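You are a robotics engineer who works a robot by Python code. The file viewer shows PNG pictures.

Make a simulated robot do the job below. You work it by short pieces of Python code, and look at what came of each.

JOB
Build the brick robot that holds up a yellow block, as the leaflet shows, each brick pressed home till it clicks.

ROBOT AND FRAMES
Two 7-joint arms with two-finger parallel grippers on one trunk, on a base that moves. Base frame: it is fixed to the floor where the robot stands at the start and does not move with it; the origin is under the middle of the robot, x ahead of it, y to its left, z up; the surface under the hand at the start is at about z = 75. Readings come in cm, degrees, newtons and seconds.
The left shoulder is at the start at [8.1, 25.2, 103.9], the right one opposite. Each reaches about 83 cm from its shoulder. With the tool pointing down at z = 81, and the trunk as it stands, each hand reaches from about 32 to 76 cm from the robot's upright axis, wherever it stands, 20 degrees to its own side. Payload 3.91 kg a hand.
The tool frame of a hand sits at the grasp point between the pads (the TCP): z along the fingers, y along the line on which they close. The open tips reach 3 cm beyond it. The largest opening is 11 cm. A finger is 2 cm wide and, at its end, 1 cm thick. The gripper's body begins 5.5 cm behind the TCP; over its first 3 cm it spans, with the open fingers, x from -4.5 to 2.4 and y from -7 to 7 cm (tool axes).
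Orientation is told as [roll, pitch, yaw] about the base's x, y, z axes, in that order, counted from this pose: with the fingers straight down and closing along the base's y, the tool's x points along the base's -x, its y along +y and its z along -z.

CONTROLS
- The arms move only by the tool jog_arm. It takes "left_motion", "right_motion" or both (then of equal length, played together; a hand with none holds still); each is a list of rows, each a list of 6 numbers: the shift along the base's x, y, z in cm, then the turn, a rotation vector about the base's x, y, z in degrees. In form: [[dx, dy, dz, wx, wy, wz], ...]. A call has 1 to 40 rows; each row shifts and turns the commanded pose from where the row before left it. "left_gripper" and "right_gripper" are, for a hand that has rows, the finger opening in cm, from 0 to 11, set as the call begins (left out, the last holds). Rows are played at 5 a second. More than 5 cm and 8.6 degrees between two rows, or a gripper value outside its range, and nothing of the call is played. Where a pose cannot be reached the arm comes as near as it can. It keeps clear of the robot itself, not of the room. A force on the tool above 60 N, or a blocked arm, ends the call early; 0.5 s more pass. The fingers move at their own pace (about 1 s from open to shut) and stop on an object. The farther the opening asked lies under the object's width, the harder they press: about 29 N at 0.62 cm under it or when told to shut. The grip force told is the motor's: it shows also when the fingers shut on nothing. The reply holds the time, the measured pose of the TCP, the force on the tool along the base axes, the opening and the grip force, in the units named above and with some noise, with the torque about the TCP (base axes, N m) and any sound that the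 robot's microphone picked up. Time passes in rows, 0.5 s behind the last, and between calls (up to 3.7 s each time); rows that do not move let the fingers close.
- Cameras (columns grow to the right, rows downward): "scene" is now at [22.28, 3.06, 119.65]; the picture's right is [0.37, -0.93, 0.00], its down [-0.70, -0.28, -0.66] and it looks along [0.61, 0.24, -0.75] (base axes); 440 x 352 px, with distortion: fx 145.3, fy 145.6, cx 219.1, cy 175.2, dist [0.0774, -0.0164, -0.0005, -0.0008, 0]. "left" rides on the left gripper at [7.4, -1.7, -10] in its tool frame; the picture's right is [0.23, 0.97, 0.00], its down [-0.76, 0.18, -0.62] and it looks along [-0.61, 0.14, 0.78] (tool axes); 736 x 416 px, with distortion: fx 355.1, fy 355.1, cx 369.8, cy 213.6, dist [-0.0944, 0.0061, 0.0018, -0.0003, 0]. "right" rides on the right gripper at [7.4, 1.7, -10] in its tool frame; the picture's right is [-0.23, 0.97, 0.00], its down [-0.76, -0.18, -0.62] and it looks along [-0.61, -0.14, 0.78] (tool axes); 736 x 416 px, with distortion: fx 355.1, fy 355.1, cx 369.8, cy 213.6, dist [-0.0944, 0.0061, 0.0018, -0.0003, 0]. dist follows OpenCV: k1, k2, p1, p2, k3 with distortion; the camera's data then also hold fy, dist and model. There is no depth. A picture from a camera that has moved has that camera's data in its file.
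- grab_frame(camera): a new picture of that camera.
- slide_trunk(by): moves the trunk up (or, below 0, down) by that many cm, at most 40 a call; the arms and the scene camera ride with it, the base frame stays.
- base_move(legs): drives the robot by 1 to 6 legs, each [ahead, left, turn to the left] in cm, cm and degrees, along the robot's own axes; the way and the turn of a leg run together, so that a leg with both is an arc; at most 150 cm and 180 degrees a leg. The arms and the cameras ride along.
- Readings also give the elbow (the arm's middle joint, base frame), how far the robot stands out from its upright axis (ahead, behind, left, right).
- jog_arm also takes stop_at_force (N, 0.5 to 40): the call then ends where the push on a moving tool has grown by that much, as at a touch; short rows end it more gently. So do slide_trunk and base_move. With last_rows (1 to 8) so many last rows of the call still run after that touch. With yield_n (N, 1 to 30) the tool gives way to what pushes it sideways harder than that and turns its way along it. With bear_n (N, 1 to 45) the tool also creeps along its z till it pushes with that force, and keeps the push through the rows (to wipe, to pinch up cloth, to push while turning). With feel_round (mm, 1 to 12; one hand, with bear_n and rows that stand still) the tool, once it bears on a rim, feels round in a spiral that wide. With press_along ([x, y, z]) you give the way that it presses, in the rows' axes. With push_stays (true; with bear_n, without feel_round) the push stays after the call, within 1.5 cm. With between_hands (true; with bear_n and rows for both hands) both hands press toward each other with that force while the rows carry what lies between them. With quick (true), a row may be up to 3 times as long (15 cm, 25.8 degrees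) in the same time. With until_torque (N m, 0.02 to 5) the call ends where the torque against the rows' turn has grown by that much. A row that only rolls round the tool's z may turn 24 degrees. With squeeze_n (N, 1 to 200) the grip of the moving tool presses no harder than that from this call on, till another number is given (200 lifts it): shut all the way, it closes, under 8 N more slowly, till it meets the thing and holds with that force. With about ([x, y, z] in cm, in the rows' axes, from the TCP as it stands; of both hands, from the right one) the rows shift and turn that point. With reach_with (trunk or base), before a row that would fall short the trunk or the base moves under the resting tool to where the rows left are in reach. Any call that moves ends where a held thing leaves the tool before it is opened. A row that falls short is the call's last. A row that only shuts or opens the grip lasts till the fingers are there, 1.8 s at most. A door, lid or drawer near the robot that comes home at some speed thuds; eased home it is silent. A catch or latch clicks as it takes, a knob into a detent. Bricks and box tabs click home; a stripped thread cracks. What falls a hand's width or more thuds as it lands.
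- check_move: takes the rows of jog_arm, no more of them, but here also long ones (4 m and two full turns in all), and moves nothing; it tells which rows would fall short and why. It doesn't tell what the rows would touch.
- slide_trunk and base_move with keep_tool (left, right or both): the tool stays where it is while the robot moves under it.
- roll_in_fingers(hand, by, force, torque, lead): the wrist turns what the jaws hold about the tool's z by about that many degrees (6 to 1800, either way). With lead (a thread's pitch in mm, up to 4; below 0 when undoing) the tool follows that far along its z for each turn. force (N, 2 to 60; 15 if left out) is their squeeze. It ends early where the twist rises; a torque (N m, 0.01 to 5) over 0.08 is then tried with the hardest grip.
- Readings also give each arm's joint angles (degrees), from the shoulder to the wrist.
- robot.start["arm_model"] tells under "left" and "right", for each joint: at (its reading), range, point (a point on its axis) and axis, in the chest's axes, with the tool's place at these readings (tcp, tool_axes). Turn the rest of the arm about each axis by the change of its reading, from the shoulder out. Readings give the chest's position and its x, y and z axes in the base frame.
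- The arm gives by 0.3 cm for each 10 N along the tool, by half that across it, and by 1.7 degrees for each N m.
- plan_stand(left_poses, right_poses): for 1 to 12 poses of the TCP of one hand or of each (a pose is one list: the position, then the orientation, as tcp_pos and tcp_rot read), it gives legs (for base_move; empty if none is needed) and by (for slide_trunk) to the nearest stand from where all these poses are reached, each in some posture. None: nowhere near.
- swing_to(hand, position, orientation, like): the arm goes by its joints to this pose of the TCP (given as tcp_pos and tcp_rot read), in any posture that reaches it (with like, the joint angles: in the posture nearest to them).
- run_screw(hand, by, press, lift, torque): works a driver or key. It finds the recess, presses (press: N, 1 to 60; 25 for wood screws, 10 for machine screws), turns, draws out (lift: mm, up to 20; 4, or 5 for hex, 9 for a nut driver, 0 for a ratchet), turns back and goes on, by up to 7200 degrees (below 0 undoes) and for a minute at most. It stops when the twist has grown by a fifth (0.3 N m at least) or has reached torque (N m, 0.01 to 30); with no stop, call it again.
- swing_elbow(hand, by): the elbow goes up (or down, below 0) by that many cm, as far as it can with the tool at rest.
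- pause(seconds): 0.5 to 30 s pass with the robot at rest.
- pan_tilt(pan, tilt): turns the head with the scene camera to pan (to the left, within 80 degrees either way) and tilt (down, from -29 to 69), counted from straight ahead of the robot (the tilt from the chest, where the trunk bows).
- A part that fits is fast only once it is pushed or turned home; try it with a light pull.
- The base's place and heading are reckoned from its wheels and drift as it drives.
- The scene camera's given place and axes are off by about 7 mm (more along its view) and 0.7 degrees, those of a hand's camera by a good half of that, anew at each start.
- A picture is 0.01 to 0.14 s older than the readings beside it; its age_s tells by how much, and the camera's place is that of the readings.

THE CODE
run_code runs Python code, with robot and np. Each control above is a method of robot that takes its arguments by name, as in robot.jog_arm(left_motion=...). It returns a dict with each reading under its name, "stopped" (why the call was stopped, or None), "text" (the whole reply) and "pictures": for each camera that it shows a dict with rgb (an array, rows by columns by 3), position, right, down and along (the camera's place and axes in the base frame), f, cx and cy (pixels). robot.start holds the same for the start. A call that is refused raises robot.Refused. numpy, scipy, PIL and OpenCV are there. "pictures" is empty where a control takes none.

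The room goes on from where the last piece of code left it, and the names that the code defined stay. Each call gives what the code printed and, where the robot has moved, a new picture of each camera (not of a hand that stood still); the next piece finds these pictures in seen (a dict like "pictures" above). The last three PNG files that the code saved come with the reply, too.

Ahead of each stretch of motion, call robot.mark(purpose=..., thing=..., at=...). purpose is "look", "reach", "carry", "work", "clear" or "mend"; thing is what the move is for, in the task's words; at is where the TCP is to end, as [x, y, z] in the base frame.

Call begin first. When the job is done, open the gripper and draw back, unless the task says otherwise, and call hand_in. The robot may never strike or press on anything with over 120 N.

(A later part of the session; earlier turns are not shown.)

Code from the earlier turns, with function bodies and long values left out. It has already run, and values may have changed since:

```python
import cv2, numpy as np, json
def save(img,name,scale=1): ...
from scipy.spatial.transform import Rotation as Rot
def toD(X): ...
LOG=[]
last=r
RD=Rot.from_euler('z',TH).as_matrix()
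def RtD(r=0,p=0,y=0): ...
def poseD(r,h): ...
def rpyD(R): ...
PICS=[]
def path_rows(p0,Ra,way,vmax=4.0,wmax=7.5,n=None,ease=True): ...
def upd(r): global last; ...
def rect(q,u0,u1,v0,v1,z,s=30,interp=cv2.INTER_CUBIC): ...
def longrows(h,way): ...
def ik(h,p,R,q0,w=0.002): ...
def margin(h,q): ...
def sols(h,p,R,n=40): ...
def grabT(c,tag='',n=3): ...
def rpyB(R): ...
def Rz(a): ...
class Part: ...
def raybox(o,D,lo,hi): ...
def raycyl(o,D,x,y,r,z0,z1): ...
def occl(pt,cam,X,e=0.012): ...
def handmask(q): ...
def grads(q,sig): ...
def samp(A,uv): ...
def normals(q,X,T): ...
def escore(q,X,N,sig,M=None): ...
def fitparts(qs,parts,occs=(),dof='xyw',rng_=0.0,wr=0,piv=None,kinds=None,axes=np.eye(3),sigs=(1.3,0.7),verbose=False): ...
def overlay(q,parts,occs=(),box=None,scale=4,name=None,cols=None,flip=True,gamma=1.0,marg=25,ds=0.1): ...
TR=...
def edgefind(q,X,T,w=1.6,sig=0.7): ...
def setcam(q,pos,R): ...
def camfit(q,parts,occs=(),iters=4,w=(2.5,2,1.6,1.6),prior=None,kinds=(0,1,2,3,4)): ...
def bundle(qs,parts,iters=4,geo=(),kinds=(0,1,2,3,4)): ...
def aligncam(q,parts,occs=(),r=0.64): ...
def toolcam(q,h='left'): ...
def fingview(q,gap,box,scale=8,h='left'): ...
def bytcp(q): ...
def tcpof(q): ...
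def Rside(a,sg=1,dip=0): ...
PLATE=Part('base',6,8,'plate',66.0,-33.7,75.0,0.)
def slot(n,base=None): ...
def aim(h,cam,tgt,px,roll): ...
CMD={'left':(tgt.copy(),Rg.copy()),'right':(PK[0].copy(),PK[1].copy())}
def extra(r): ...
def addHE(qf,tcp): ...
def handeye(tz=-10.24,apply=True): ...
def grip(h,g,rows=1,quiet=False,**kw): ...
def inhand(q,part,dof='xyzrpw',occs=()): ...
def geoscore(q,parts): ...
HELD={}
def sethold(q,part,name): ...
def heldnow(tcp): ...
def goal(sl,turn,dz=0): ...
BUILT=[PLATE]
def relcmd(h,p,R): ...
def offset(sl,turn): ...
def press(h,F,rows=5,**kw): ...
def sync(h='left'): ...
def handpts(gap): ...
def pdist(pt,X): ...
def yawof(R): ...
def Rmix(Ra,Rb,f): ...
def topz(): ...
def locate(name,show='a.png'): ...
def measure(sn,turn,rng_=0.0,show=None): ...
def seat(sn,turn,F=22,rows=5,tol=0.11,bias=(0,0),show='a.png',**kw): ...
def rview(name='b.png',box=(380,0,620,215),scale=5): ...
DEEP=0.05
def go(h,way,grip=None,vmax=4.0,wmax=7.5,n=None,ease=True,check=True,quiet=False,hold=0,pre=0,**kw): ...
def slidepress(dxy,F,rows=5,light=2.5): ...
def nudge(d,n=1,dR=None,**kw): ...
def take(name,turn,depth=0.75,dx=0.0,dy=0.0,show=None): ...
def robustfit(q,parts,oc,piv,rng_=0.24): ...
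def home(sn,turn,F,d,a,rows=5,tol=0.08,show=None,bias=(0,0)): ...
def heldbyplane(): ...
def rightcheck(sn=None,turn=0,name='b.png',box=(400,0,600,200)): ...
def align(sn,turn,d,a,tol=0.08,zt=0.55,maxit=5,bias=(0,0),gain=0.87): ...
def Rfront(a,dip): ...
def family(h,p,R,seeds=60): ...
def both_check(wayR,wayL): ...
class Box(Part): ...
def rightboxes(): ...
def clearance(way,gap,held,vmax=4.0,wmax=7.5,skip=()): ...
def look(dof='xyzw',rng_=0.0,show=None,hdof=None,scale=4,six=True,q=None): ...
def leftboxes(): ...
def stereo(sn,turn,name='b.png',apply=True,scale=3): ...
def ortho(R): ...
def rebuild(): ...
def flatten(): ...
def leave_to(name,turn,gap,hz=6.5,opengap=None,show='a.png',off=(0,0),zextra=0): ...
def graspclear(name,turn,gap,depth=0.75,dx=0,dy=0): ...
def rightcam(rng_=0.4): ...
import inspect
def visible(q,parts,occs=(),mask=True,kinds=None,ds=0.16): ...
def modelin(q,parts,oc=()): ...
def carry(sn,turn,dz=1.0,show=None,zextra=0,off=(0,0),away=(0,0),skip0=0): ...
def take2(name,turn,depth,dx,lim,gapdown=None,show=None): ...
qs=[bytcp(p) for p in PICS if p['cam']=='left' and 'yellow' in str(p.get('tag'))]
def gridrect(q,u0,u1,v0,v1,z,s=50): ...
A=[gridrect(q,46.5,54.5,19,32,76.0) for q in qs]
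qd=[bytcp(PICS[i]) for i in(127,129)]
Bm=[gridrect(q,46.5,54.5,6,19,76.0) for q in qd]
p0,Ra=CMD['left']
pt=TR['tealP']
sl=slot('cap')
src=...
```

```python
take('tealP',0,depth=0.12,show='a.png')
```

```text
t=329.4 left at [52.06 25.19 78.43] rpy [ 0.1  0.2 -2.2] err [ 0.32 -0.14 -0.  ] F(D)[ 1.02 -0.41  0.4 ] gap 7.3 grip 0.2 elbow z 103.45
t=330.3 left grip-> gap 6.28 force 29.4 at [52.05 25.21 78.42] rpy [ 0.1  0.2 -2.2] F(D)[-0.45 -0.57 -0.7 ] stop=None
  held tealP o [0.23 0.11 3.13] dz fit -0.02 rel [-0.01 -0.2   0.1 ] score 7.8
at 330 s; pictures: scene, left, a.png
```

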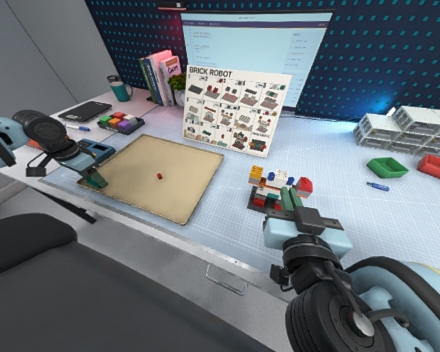

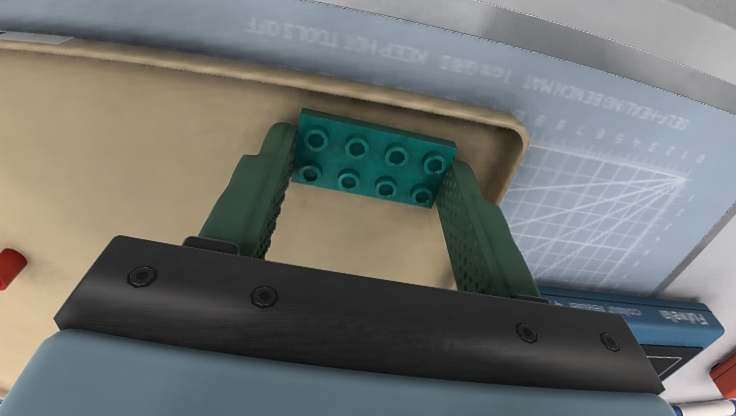

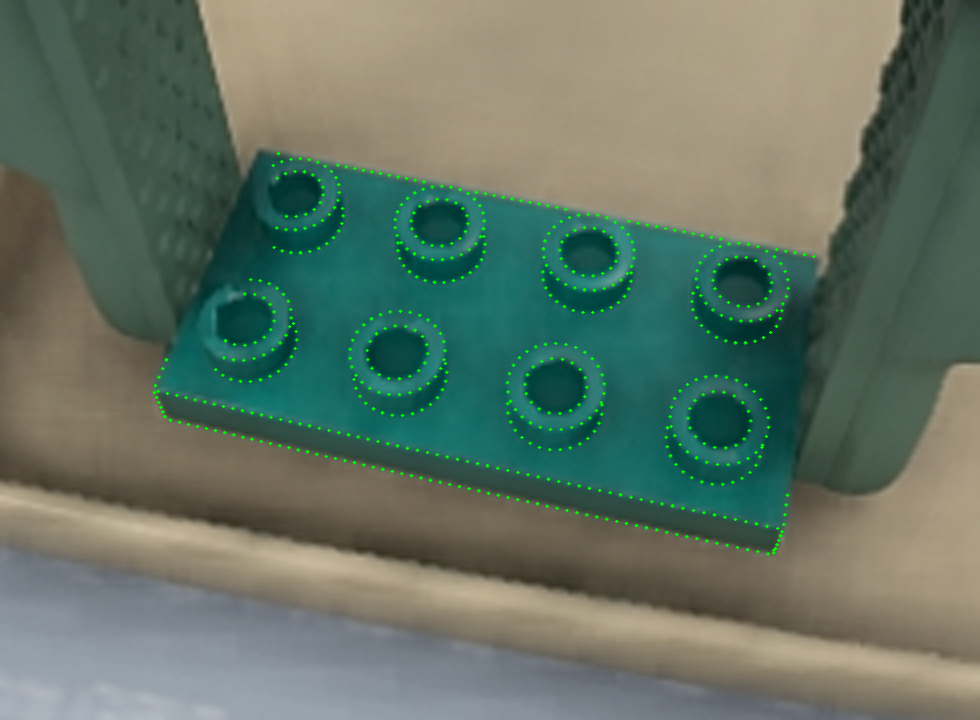

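```python
d,a=carry('cap',0,dz=1.0,show='a.png',zextra=0.3)
o0=HELD['o'].copy()
d,a=stereo('cap',0,scale=4)
```

```text
clear [14.5 15.5 15.8 14.3 12.9 11.8 11.2 11.1 11.5 12.  12.9 14.5 12.   8.3  5.1  3.1  2.7  2.   1.9  1.7  0.6]
t=335.0 left at [ 67.07 -34.64  93.01] rpy [0.  0.2 1.6] err [-0.15 -0.01 -0.08] F(D)[-0.41 -0.48 -0.7 ] gap 6.28 grip 28.8 elbow z 107.18
  model [ 66.91 -34.67  74.95] top moved [-0.07 -0.13  0.07] rpy [-0.14 -0.03  1.89] 6-4 [-0.    0.01 -0.  ] score 9.2 2367 | right F [-0.5   1.17  0.5 ]
  brick - slot: [-0.07  0.11  0.85] turn [ 0.04  0.04 -0.26]
  right cam: mount [ 7.95  2.05 -9.92] score 9.3 1008
  stereo: along the left view by -0.006 -> shift [-0.   -0.    0.01] score 7.8 122 rest [ 0. -0.  0.]
  brick - slot: [-0.07  0.11  0.85] turn [ 0.04  0.04 -0.26]
at 335 s; pictures: scene, left, a.png, b.png
```

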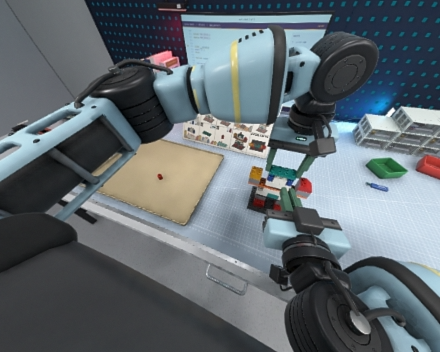

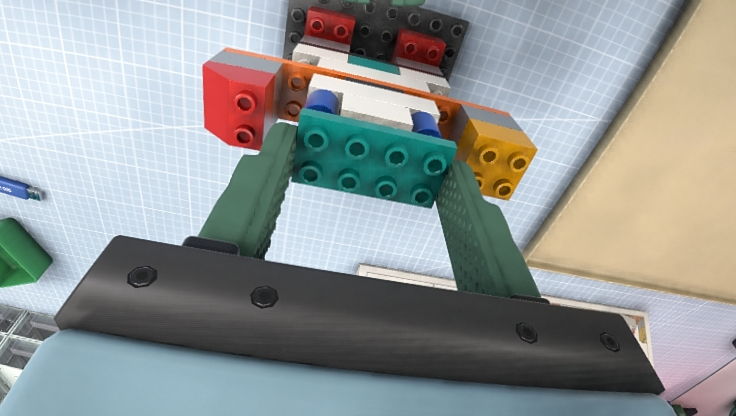

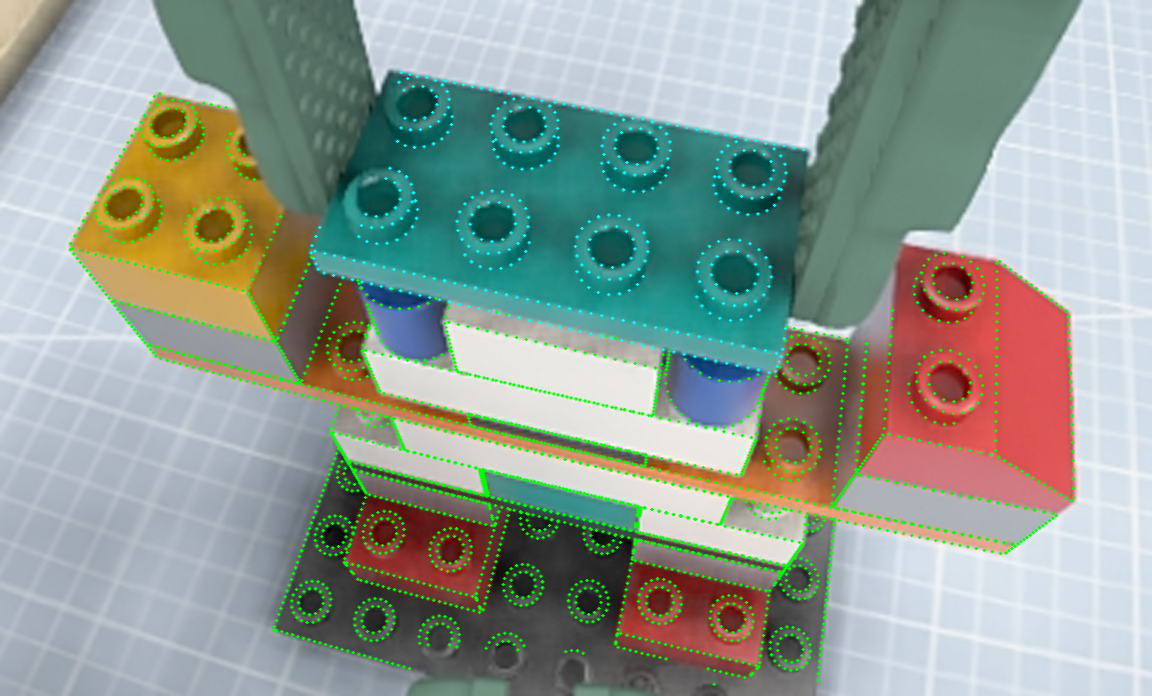

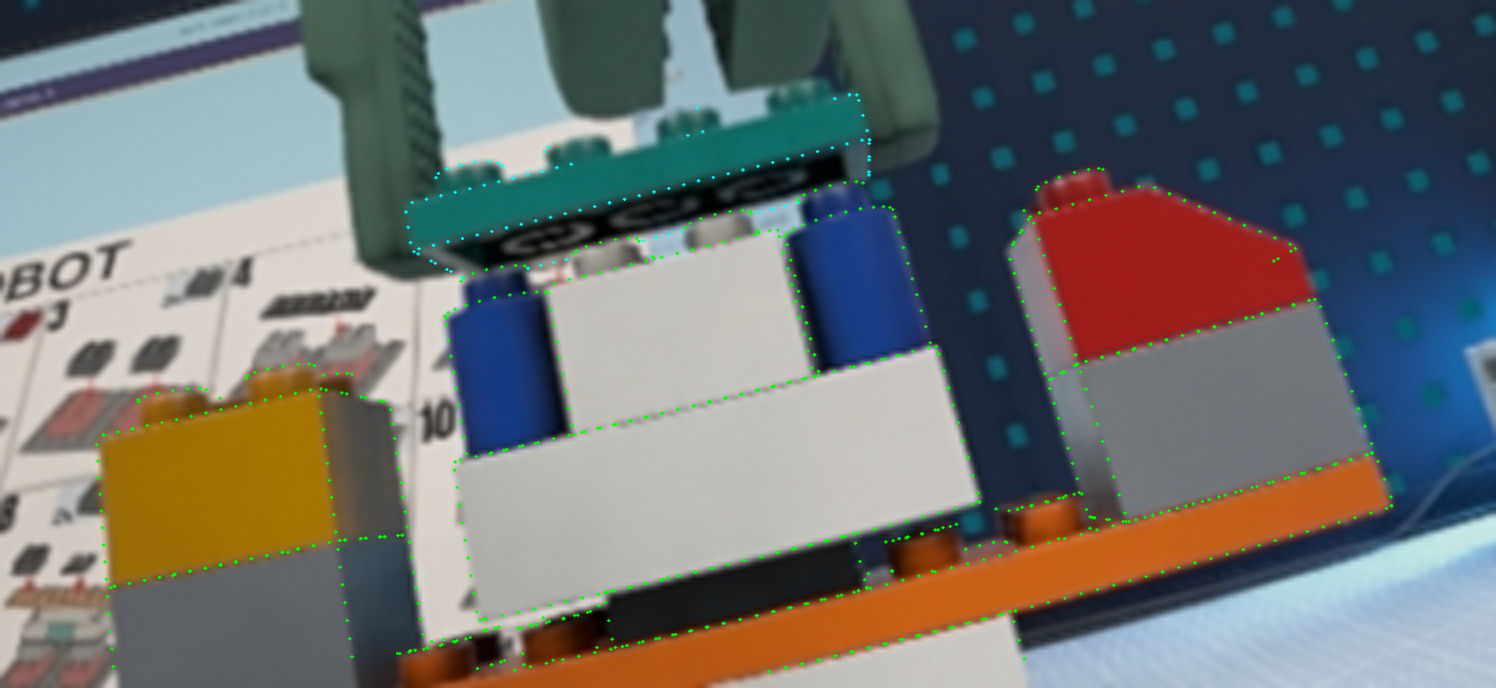

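```python
h,d,a=home('cap',0,22,d,a,rows=6,tol=0.064,show='a.png')
print(h)
qR=rightcam();overlay(qR,BUILT+[slot('cap')],leftboxes(),name='b.png',scale=4,ds=0.2)
```

```text
model [ 66.88 -34.64  75.01] top moved [-0.02  0.02  0.06] rpy [-0.11  0.    1.94] 6-4 [ 0.    0.01 -0.  ] score 9.3 2412 | right F [-0.28  0.11 -1.3 ]
  brick - slot: [0.15 0.08 0.55] turn [-0.09 -0.   -0.21]
   asked [ 0.06 -0.09 -0.3 ] [0. 0. 0.] got [ 0.22 -0.03 -0.3 ]
  model [ 66.9  -34.67  74.98] top moved [ 0.   -0.02 -0.04] rpy [-0.13 -0.07  1.87] 6-4 [-0.    0.01 -0.  ] score 9.3 2334 | right F [-0.2   0.84 -0.2 ]
  brick - slot: [-0.05 -0.    0.54] turn [-0.06 -0.03 -0.23]
   asked [-0.13 -0.07  0.  ] [0. 0. 0.] got [-0.19 -0.08 -0.01]
t=337.5 press 22: moved [ 0.03 -0.1  -0.35] at [ 67.09 -34.84  92.38] rpy [-0.2 -0.1  1.7] F(D)[ 1.68  2.02 21.6 ] mean [0.39, 1.24, 16.63] T(D)[ 0.11  0.11 -0.08] gap 6.28 stop=None
  model [ 66.95 -34.73  74.82] top moved [ 0.03 -0.08 -0.15] rpy [-0.03 -0.12  2.04] 6-4 [-0.01  0.    0.  ] score 9.3 2312 | right F [ 0.26  0.11 -0.2 ]
  brick - slot: [-0.05 -0.02  0.35] turn [-0.26 -0.19 -0.29]
None
  right cam: mount [ 8.21  1.89 -9.95] score 9.7 966
at 338 s; pictures: scene, left, a.png, b.png
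```

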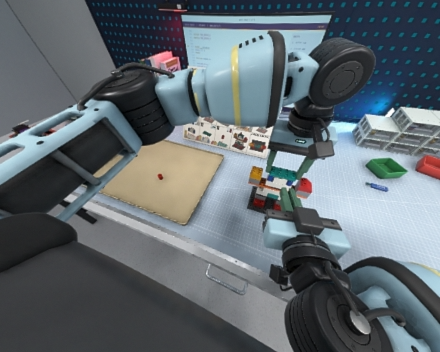

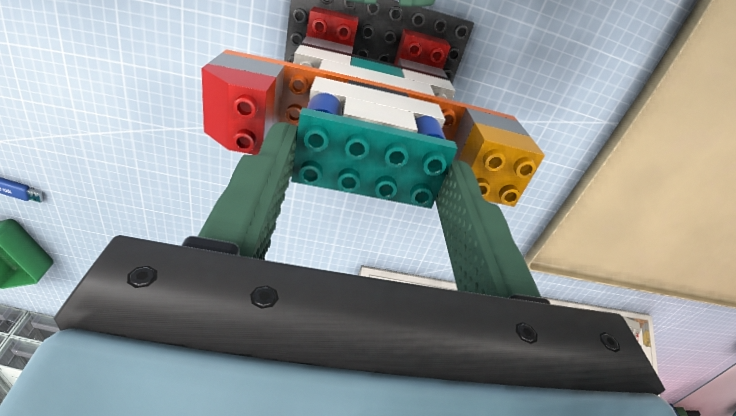

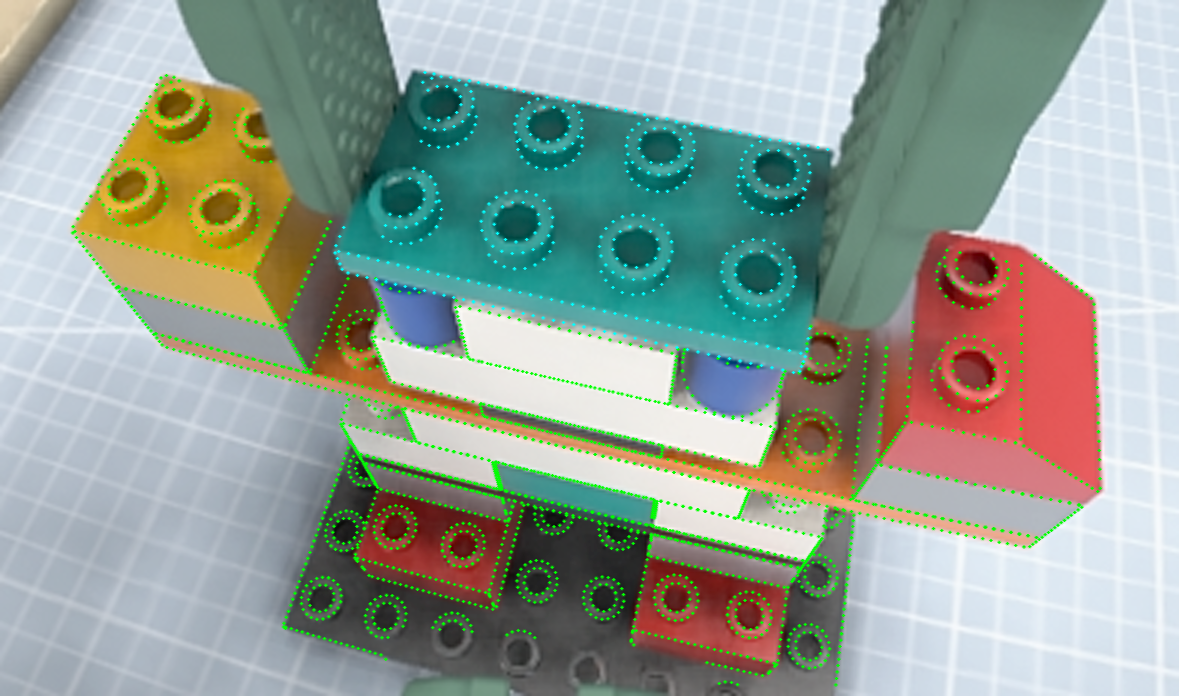

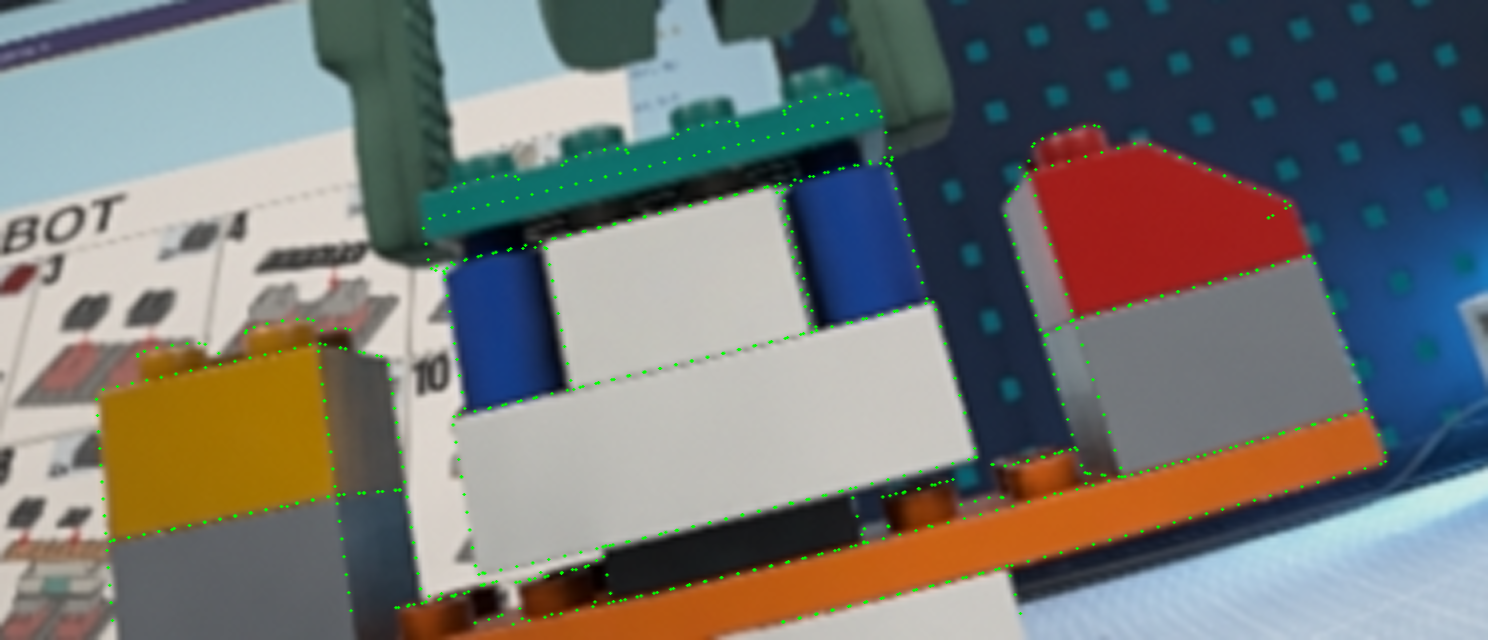

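```python
o1=HELD['o'].copy()
d,a=stereo('cap',0,scale=4,apply=True)
qL=bytcp([p for p in PICS if p['cam']=='left'][-1]);hb=heldnow(qL['tcp'])
top=[p.copy() for p in BUILT if p.name in('face','eyeL','eyeR','jaw')];c0=top[0].c.copy()
s=fitparts(qL,top,[p for p in BUILT if p.name not in('face','eyeL','eyeR','jaw')]+[hb],'xyw');print('head only',top[0].c-c0,top[0].yaw-PLATE.yaw,s)
x=hb.copy();s=fitparts(qL,[x],BUILT,'xyzrpw',sigs=(0.8,0.7));print('plate 6dof',x.c-slot('cap').c,Rot.from_matrix(x.R@PLATE.R.T).as_rotvec(degrees=True),s)
x=hb.copy();s=fitparts([qL,qR],[x],BUILT+leftboxes()[:0],'xyzrpw',sigs=(0.8,0.7));print('both 6dof',x.c-slot('cap').c,Rot.from_matrix(x.R@PLATE.R.T).as_rotvec(degrees=True),s)
print(HELD['o'],o1,o0)
```

```text
right cam: mount [ 8.22  1.88 -9.96] score 9.8 966
  stereo: along the left view by 0.004 -> shift [ 0.  0. -0.] score 8.5 148 rest [ 0.    0.01 -0.  ]
  brick - slot: [-0.04 -0.02  0.35] turn [-0.26 -0.19 -0.29]
head only [-0.01  0.01  0.  ] 0.13285583978074156 (np.float64(11.817650397962948), 219)
plate 6dof [-0.02 -0.01  0.32] [ 0.1  -0.53 -0.15] (np.float64(9.037007622750524), 385)
both 6dof [-0.04 -0.02  0.34] [-0.34 -0.25 -0.32] (np.float64(8.860679582087277), 532)
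[0.22 0.12 3.13] [0.23 0.12 3.13] [0.23 0.12 3.13]
at 338 s; pictures: b.png
```

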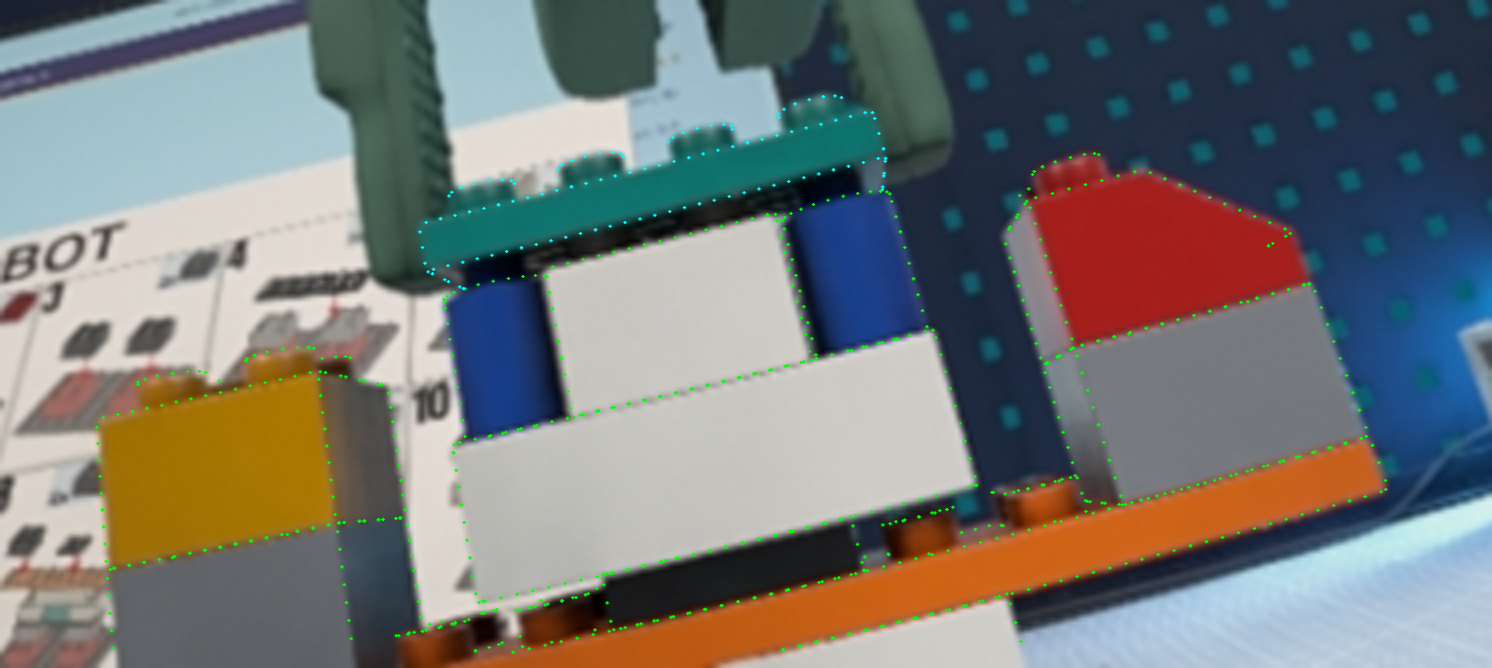

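```python
z0=poseD(last,'left')[0]
rows=[list(RD@np.array([0.05,0.03,0]))+[0,0,0]]+[[0.]*6]*4
r=upd(robot.jog_arm(left_motion=rows,bear_n=27));extra(r);p,R=poseD(r,'left');print(p-z0,toD(r['left_ft_force'])[0],toD(r['left_torque'])[0],r['stopped']);sync();HELD['F']=27
d,a=measure('cap',0,show='a.png');print(r.get('heard'))
```

```text
>> heard: click
[ 0.04  0.07 -0.22] [-1.07  1.62 28.6 ] [ 0.16  0.21 -0.04] None
  model [ 66.92 -34.69  75.01] top moved [-0.01  0.04  0.19] rpy [-0.02 -0.07  1.78] 6-4 [-0.01  0.    0.  ] score 9.4 2307 | right F [-0.15  0.17  0.1 ]
  brick - slot: [ 0.01  0.02 -0.06] turn [-0.18 -0.14 -0.06]
click
at 339 s; pictures: scene, left, a.png
```

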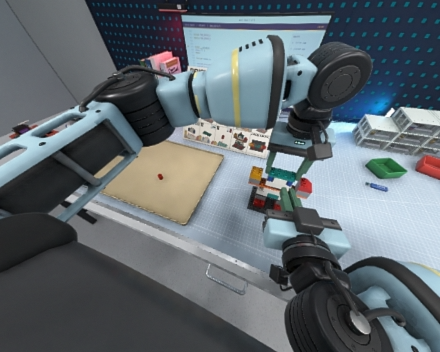

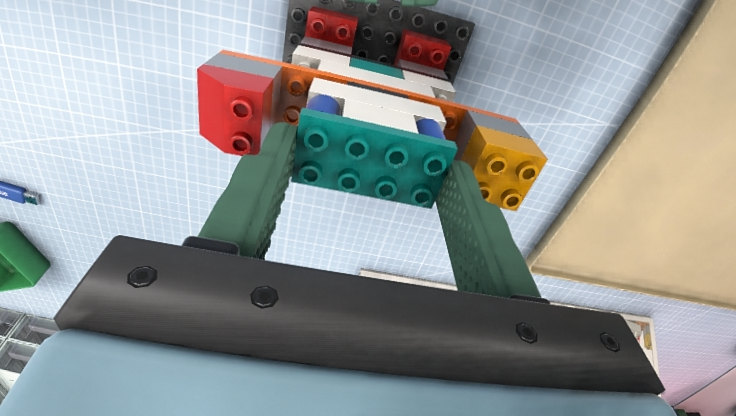

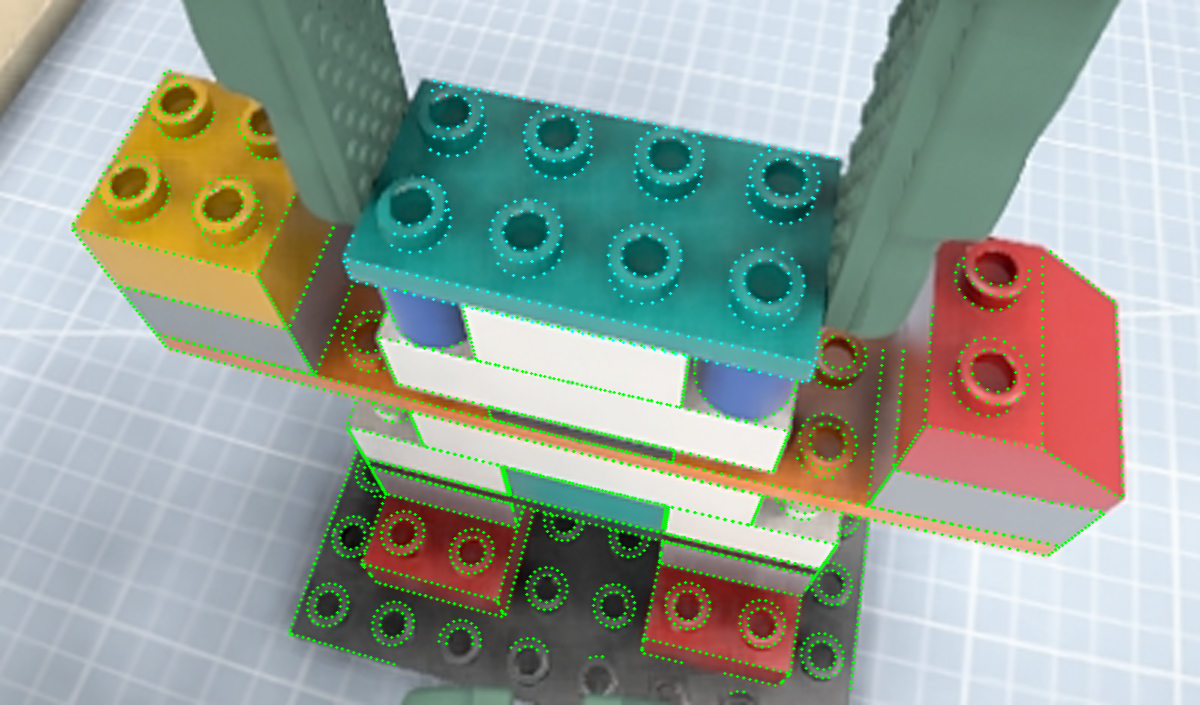

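```python
BUILT.append(slot('cap'));flatten()
for i in range(1,len(LOG)-1):
    a_,b_=LOG[i-1],LOG[i]
    if 'left_ft_force' in a_ and a_['left_ft_force'][2]>8 and b_['left_finger_gap']>a_['left_finger_gap']+0.5:
        print(a_['time'],a_['left_ft_force'][2],'->',b_['time'],'dz',round(b_['left_tcp_pos'][2]-a_['left_tcp_pos'][2],2),'F',b_['left_ft_force'][2],'gap',b_['left_finger_gap'])
print(DEEP)
```

```text
33.9 20.5 -> 35.4 dz -0.06 F 0.4 gap 4.25
47.6 21.1 -> 49.1 dz 0.07 F 0.4 gap 5.67
68.2 11.9 -> 69.2 dz 0.0 F -0.3 gap 4.26
88.5 14.9 -> 89.7 dz 0.0 F 0.1 gap 4.23
102.4 27.7 -> 103.4 dz -0.02 F 0.8 gap 4.1
115.8 15.5 -> 117.3 dz 0.06 F -0.3 gap 4.16
133.9 14.5 -> 134.9 dz 0.01 F 0.0 gap 4.18
147.0 16.6 -> 148.2 dz -0.05 F 0.7 gap 4.14
160.2 28.2 -> 161.7 dz -0.1 F 0.7 gap 4.27
173.8 27.0 -> 175.3 dz -0.01 F 0.0 gap 4.1
200.5 13.1 -> 201.9 dz -0.14 F -0.5 gap 4.16
215.2 14.1 -> 216.9 dz 0.02 F 0.8 gap 4.27
232.8 13.8 -> 233.8 dz -0.11 F -0.1 gap 4.2
244.3 13.6 -> 245.4 dz -0.04 F -0.9 gap 4.12
262.2 12.5 -> 263.7 dz 0.02 F -0.5 gap 4.13
275.7 13.5 -> 278.4 dz 5.04 F 0.3 gap 4.28
294.8 8.8 -> 296.0 dz 0.01 F -0.1 gap 4.14
308.0 13.5 -> 309.0 dz -0.09 F -0.6 gap 4.15
321.8 8.7 -> 323.7 dz 2.68 F -0.9 gap 2.64
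0.05
at 339 s; pictures: none, as the robot has not moved
```

```python
c=[p for p in PICS if p['cam']=='left' and p.get('tag')=='build' and abs(p['tcp'][0][1]+28.1)<0.4 and p['tcp'][0][2]>90]
q=c[-1];im=q['rgb'][20:270,580:736]
im=cv2.resize(im,None,fx=5,fy=5,interpolation=cv2.INTER_CUBIC);save(np.ascontiguousarray(np.rot90(im,1)),'a.png')
rs=[p for p in PICS if p['cam']=='right' and p.get('tag')=='side' and abs(p['tcp'][0][2]-87.9)<0.3]
q=rs[-1];im=q['rgb'][::-1,::-1][330:416,60:340];save(cv2.resize(np.ascontiguousarray(im),None,fx=5,fy=5,interpolation=cv2.INTER_CUBIC),'b.png')
import os;print([f for f in os.listdir('.') if f.endswith('.png')])
```

```text
['lf3.png', 'a.png', 'c.png', 's1.png', 'l0.png', 'scene0.png', 'lf1.png', 'lf2.png', 'leaf0.png', 'r0.png', 'sim.png', 'b.png']
at 339 s; pictures: a.png, b.png
```

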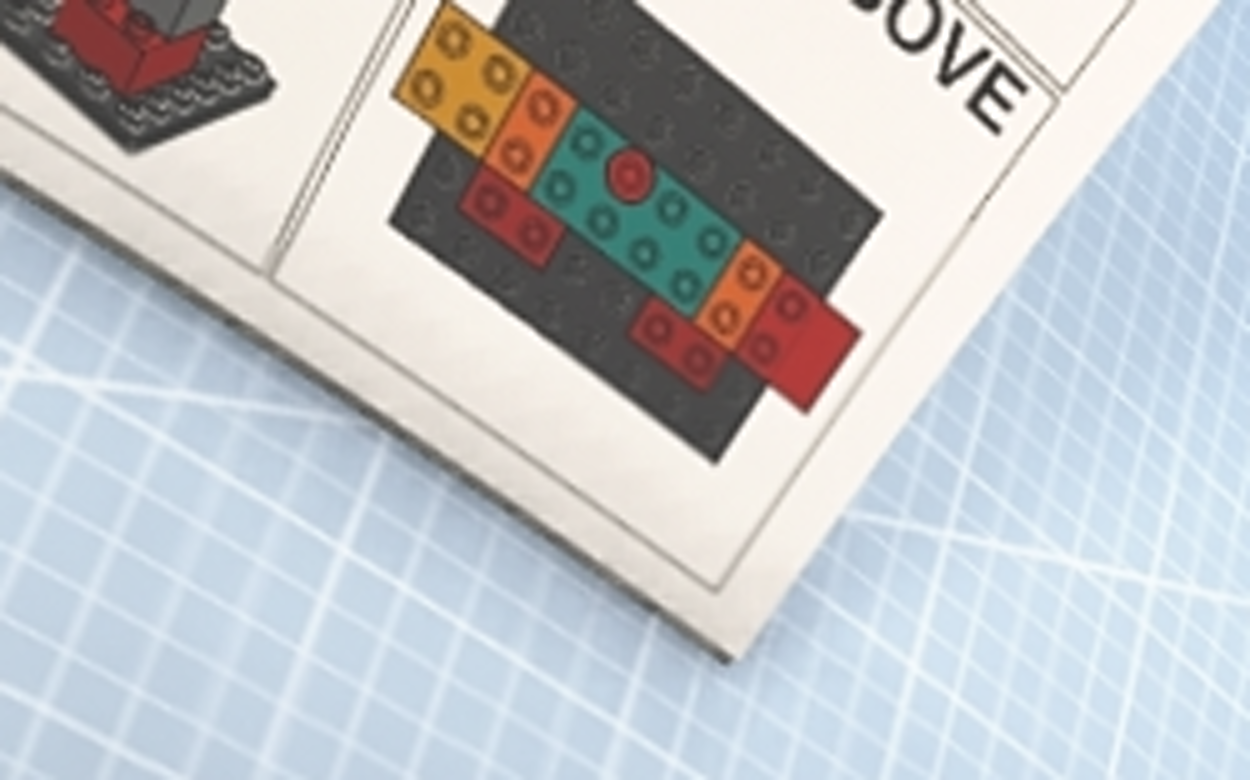

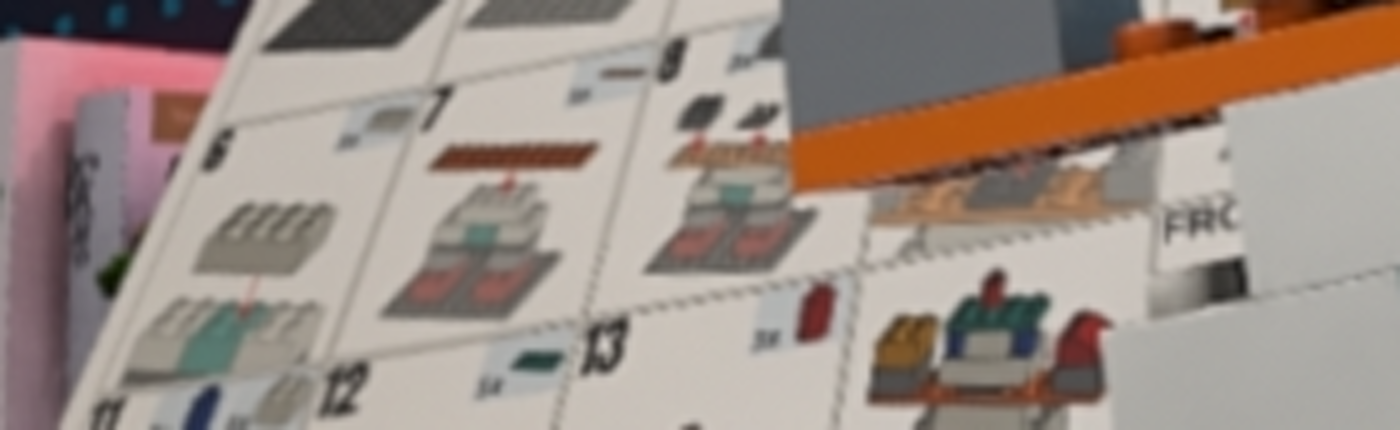

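```python
tR=PLATE.yaw-TR['redR'].yaw;print(tR,TR['redR'].c)
s=leave_to('redR',tR,7.2,hz=6.5,opengap=7.2,zextra=0.3)
q=bytcp([p for p in PICS if p['cam']=='left'][-1]);pt=TR['redR'];v=pt.c-q['position'];pt.c=pt.c+v*((75.33-pt.c[2])/v[2]);fitparts(q,[pt],[],'xy');print(pt.c)
qR=rightcam();overlay(qR,BUILT,name='b.png',scale=4,ds=0.2)
```

```text
1.4431946575116514 [61.96  5.83 75.31]
clear [ 0.5  1.6  2.1  2.4  3.4  3.7  5.3  8.3 11.3  8.3  5.3  3.5  2.4  2.5]
t=343.7 left at [61.83  5.86 81.58] rpy [-0.1  0.2  1.6] err [-0.13  0.13 -0.23] F(D)[-0.15 -0.37  0.2 ] gap 7.18 grip 0.0 elbow z 102.2
  tray shift [-0.09 -0.06  0.07] score 7.6; redR own shift [-0. -0.  0.] 0.0 score 7.6 n 89 -> [61.87  5.77 75.38] 2.3
[61.9   5.77 75.33]
  right cam: mount [  7.89   1.84 -10.16] score 9.5 1089
at 344 s; pictures: scene, left, a.png, b.png
```

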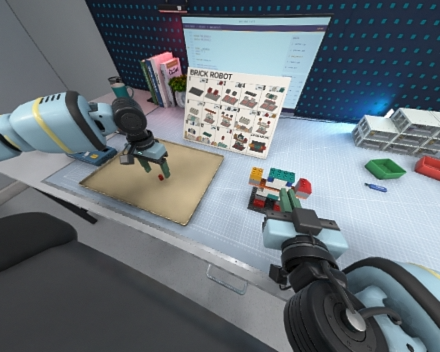

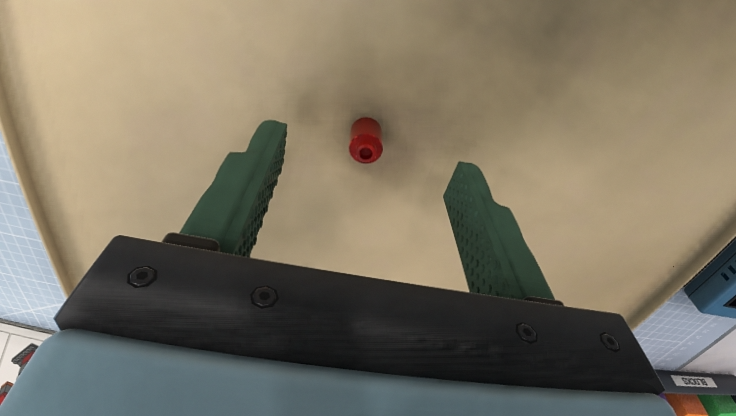

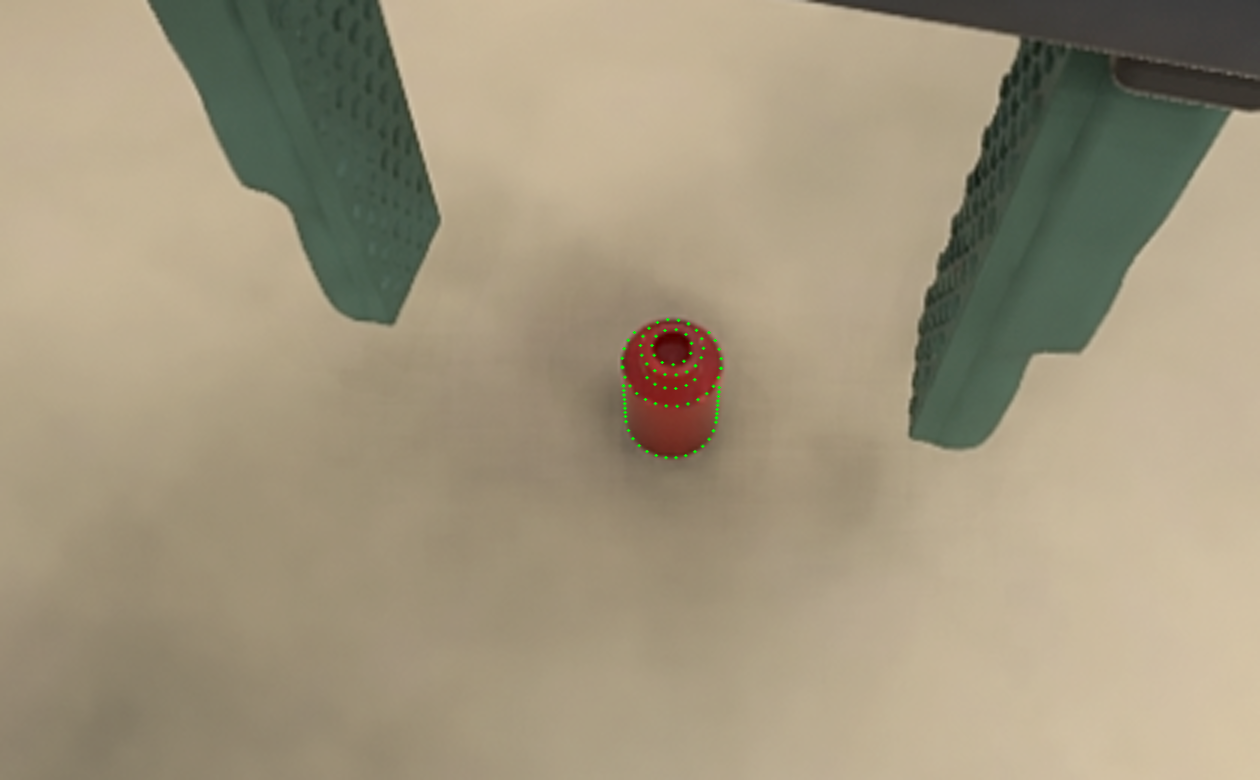

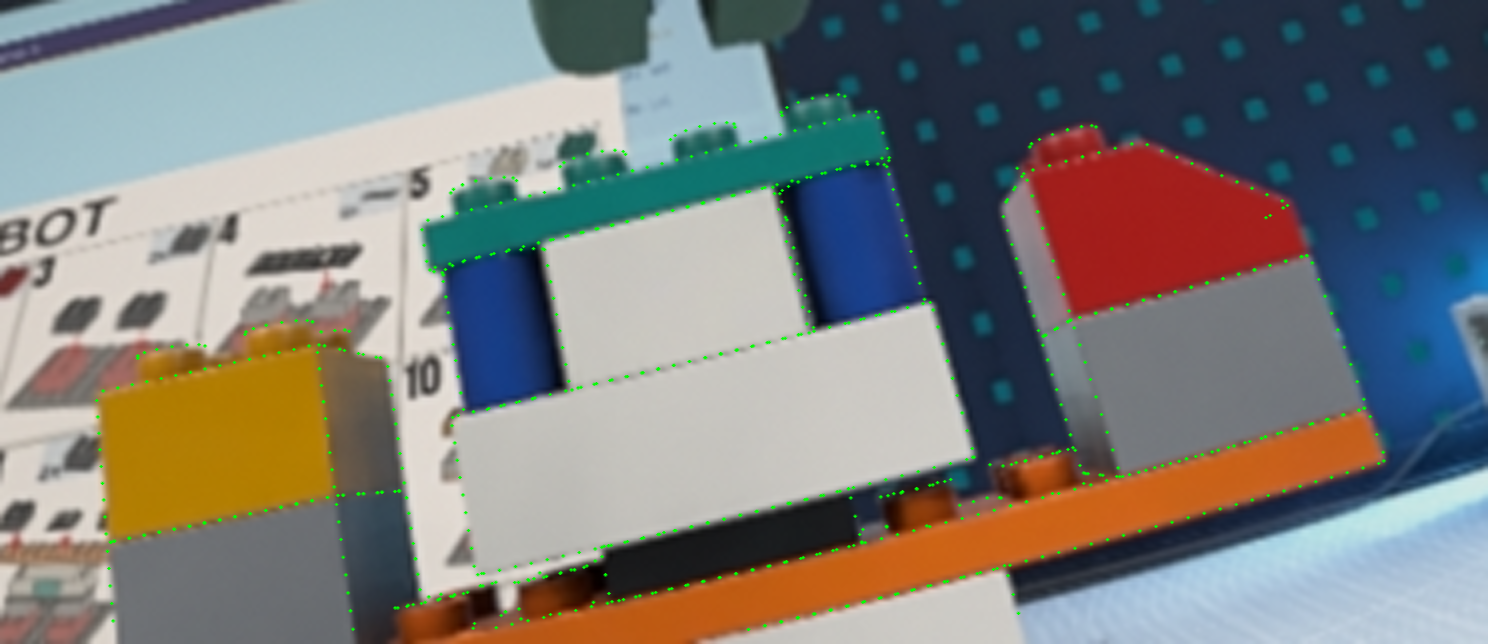

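```python
TR['redR'].R=Rz(rpyD(poseD(last,'left')[1])[2])
take2('redR',0,0.85,0.0,(-0.45,0.45),gapdown=2.9)
assert 1.3<last['left_finger_gap']<1.6
def clearance(way,gap,held,vmax=4.0,wmax=7.5,skip=()):
    p,R=CMD['left'];rows=np.array(path_rows(p,R,way,vmax,wmax));H=handpts(gap)
    if held:
        a,b=HELD['part'].half();H=np.vstack([H,np.array([(x,y,0) for x in np.linspace(-a,a,5) for y in np.linspace(-b,b,11)])@HELD['Rr'].T+HELD['o']])
    out=[];obs=[x for x in list(TR.values())+BUILT+rightboxes() if x not in skip]
    for r_ in rows:
        m=[]
        for k in range(3):
            p=p+RD.T@r_[:3]/3;R=Rot.from_rotvec(np.radians(RD.T@r_[3:]/3)).as_matrix()@R;X=H@R.T+p;m.append(min(pdist(o,X) for o in obs))
        out.append(min(m))
    return np.array(out)
d,a=carry('antenna',0,dz=1.0,show='a.png',zextra=0.3)
o0=HELD['o'].copy()
d,a=stereo('antenna',0,scale=4,apply=False)
```

```text
t=345.0 left at [62.12  5.59 79.4 ] rpy [-0.1  0.2  1.6] err [ 0.22 -0.08  0.22] F(D)[ 0.8   0.11 -0.1 ] gap 2.9 grip 0.1 elbow z 101.26
  before grip [0.02 0.25 4.07]
t=345.6 left grip-> gap 1.45 force 28.6 at [62.13  5.58 79.41] rpy [-0.1  0.2  1.6] F(D)[-0.39 -0.17 -0.1 ] stop=None
  held redR o [0.02 0.11 4.08] score (np.float64(6.684199259684349), 43)
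clear [25.4 25.1 23.3 20.7 18.5 16.6 15.3 13.   9.8  6.8  4.1  3.3  2.1  1.7  0.6]
t=349.2 left at [ 67.62 -33.93  94.78] rpy [0.  0.1 2.1] err [-0.09  0.03 -0.03] F(D)[ 0.58  0.09 -0.4 ] gap 1.45 grip 29.6 elbow z 109.22
  model [ 67.05 -34.68  74.92] top moved [ 0.14  0.01 -0.1 ] rpy [-0.   -0.02  1.68] 6-4 [-0. -0.  0.] score 9.2 2646 | right F [-0.22 -0.02  0.  ]
  brick - slot: [-0.23  0.04  1.06] turn [ 0.11 -0.08  0.42]
  right cam: mount [  7.95   1.87 -10.01] score 9.4 1085
  stereo: along the left view by 0.114 -> shift [ 0.06  0.02 -0.1 ] score 7.7 35 rest [ 0.   -0.04 -0.  ]
  brick - slot: [-0.23  0.04  1.06] turn [ 0.11 -0.08  0.42]
at 349 s; pictures: scene, left, a.png, b.png
```

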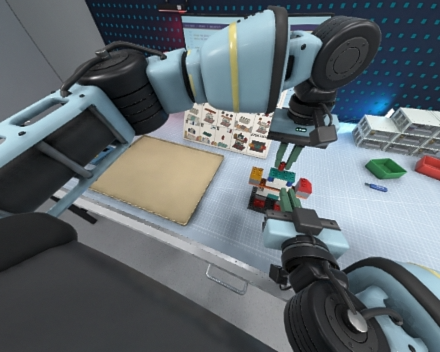

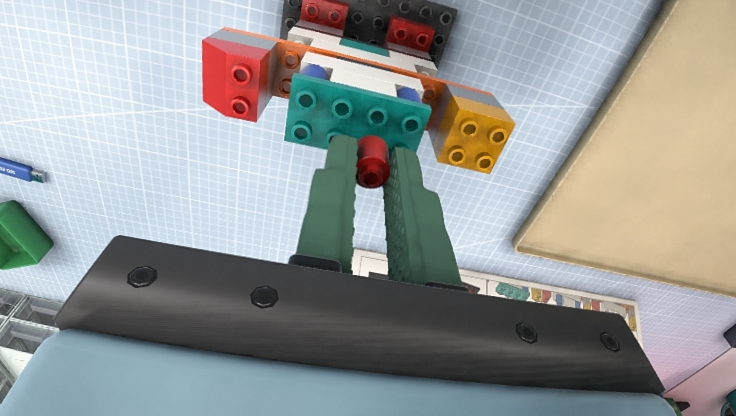

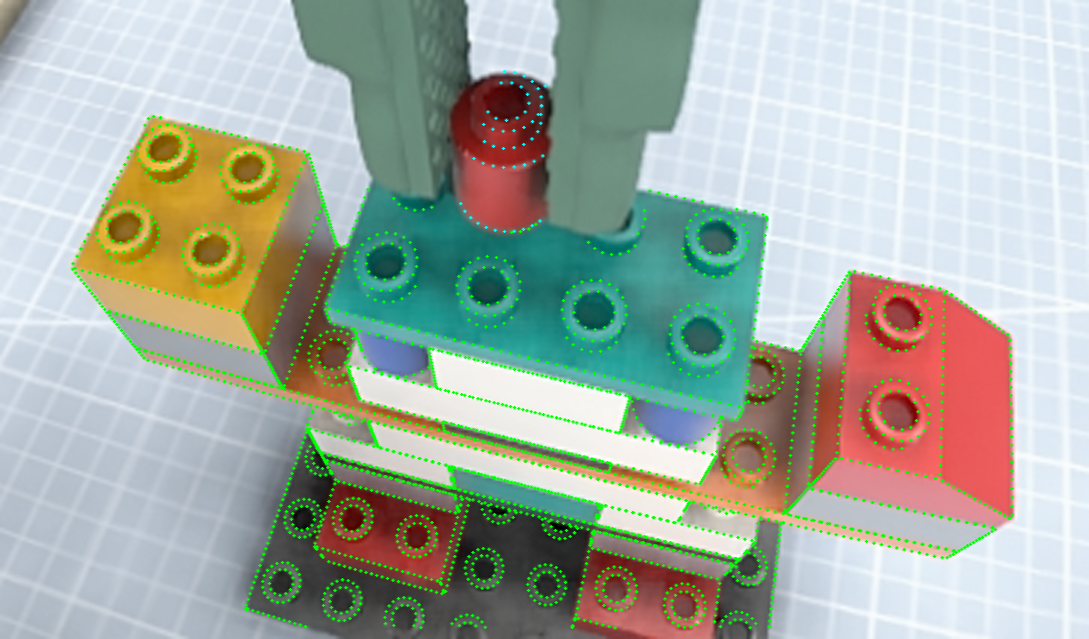

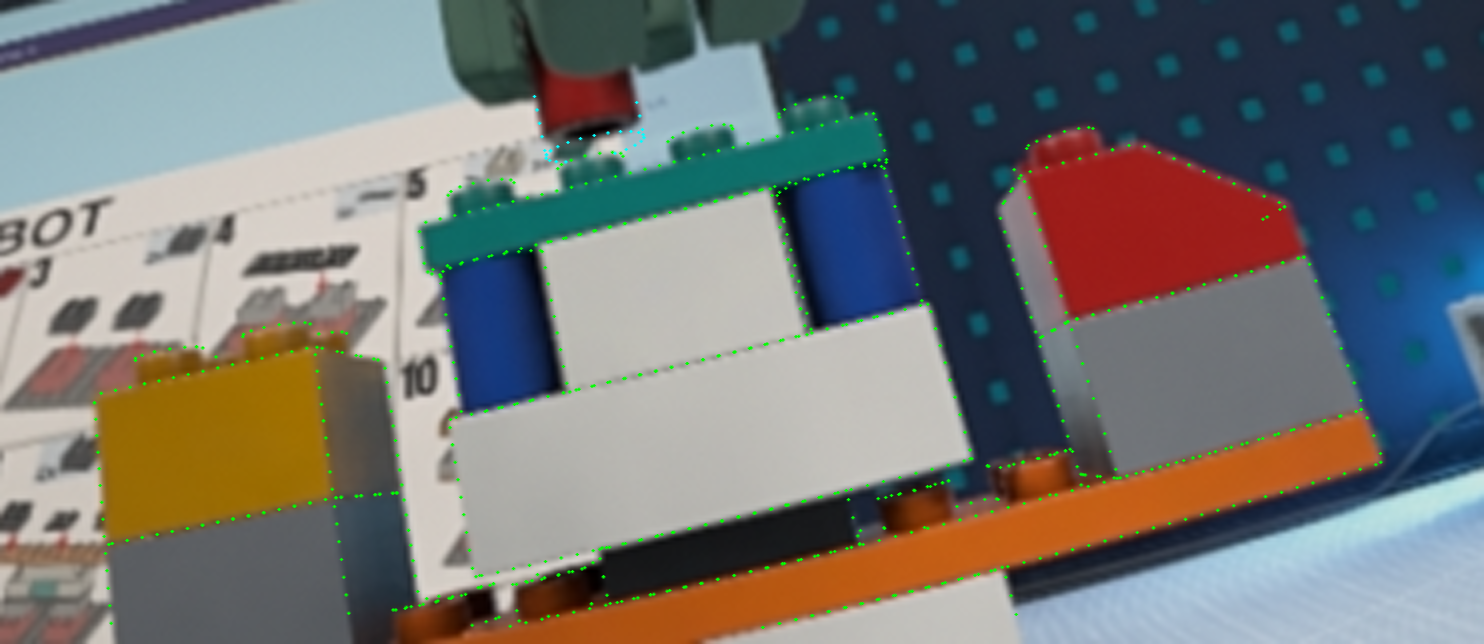

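```python
qL=bytcp([p for p in PICS if p['cam']=='left'][-1]);qR=rightcam();p,R=qL['tcp'];hb=heldnow(qL['tcp'])
v=hb.c+[0,0,hb.h*0.6]-qL['position'];v/=np.linalg.norm(v)
res=[]
for t in np.arange(-0.4,0.16,0.02):
    x=hb.copy();x.c=hb.c+v*t;X,T,K=x.edges((qR['position']-x.c)@x.R,0.08);m=(K==2)|((K==1)&(X[:,2]<0.6));Xw=X[m]@x.R.T+x.c
    res.append((t,escore(qR,Xw,normals(qR,Xw,T[m]@x.R.T),0.7)))
res=np.array(res);print(res.round(2).T)
t=res[res[:,1].argmax(),0];x=hb.copy();x.c=hb.c+v*t;fitparts(qL,[x],BUILT,'xy');print(t,x.c-slot('antenna').c,R.T@(x.c-p))
overlay(qR,[x],[],name='b.png',scale=10,cols=[(0,255,255)],ds=0.15,marg=15)
overlay(qL,[x],[],name='a.png',scale=8,cols=[(0,255,255)],ds=0.15,marg=20)
```

```text
right cam: mount [  7.97   1.87 -10.01] score 9.5 1085
[[-0.4  -0.38 -0.36 -0.34 -0.32 -0.3  -0.28 -0.26 -0.24 -0.22 -0.2  -0.18 -0.16 -0.14 -0.12 -0.1  -0.08 -0.06 -0.04 -0.02  0.    0.02  0.04  0.06  0.08  0.1   0.12
   0.14  0.16]
 [ 7.02  6.87  6.47  6.42  7.57  8.76  9.78 10.49 10.88 10.96 10.7  10.16  9.43  8.64  7.88  7.17  6.51  5.87  5.29  4.72  4.34  4.28  5.07  6.    6.67  7.03  6.92
   6.62  6.29]]
-0.21999999999999986 [-0.35  0.01  1.25] [0.15 0.09 3.89]
at 349 s; pictures: b.png, a.png
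```

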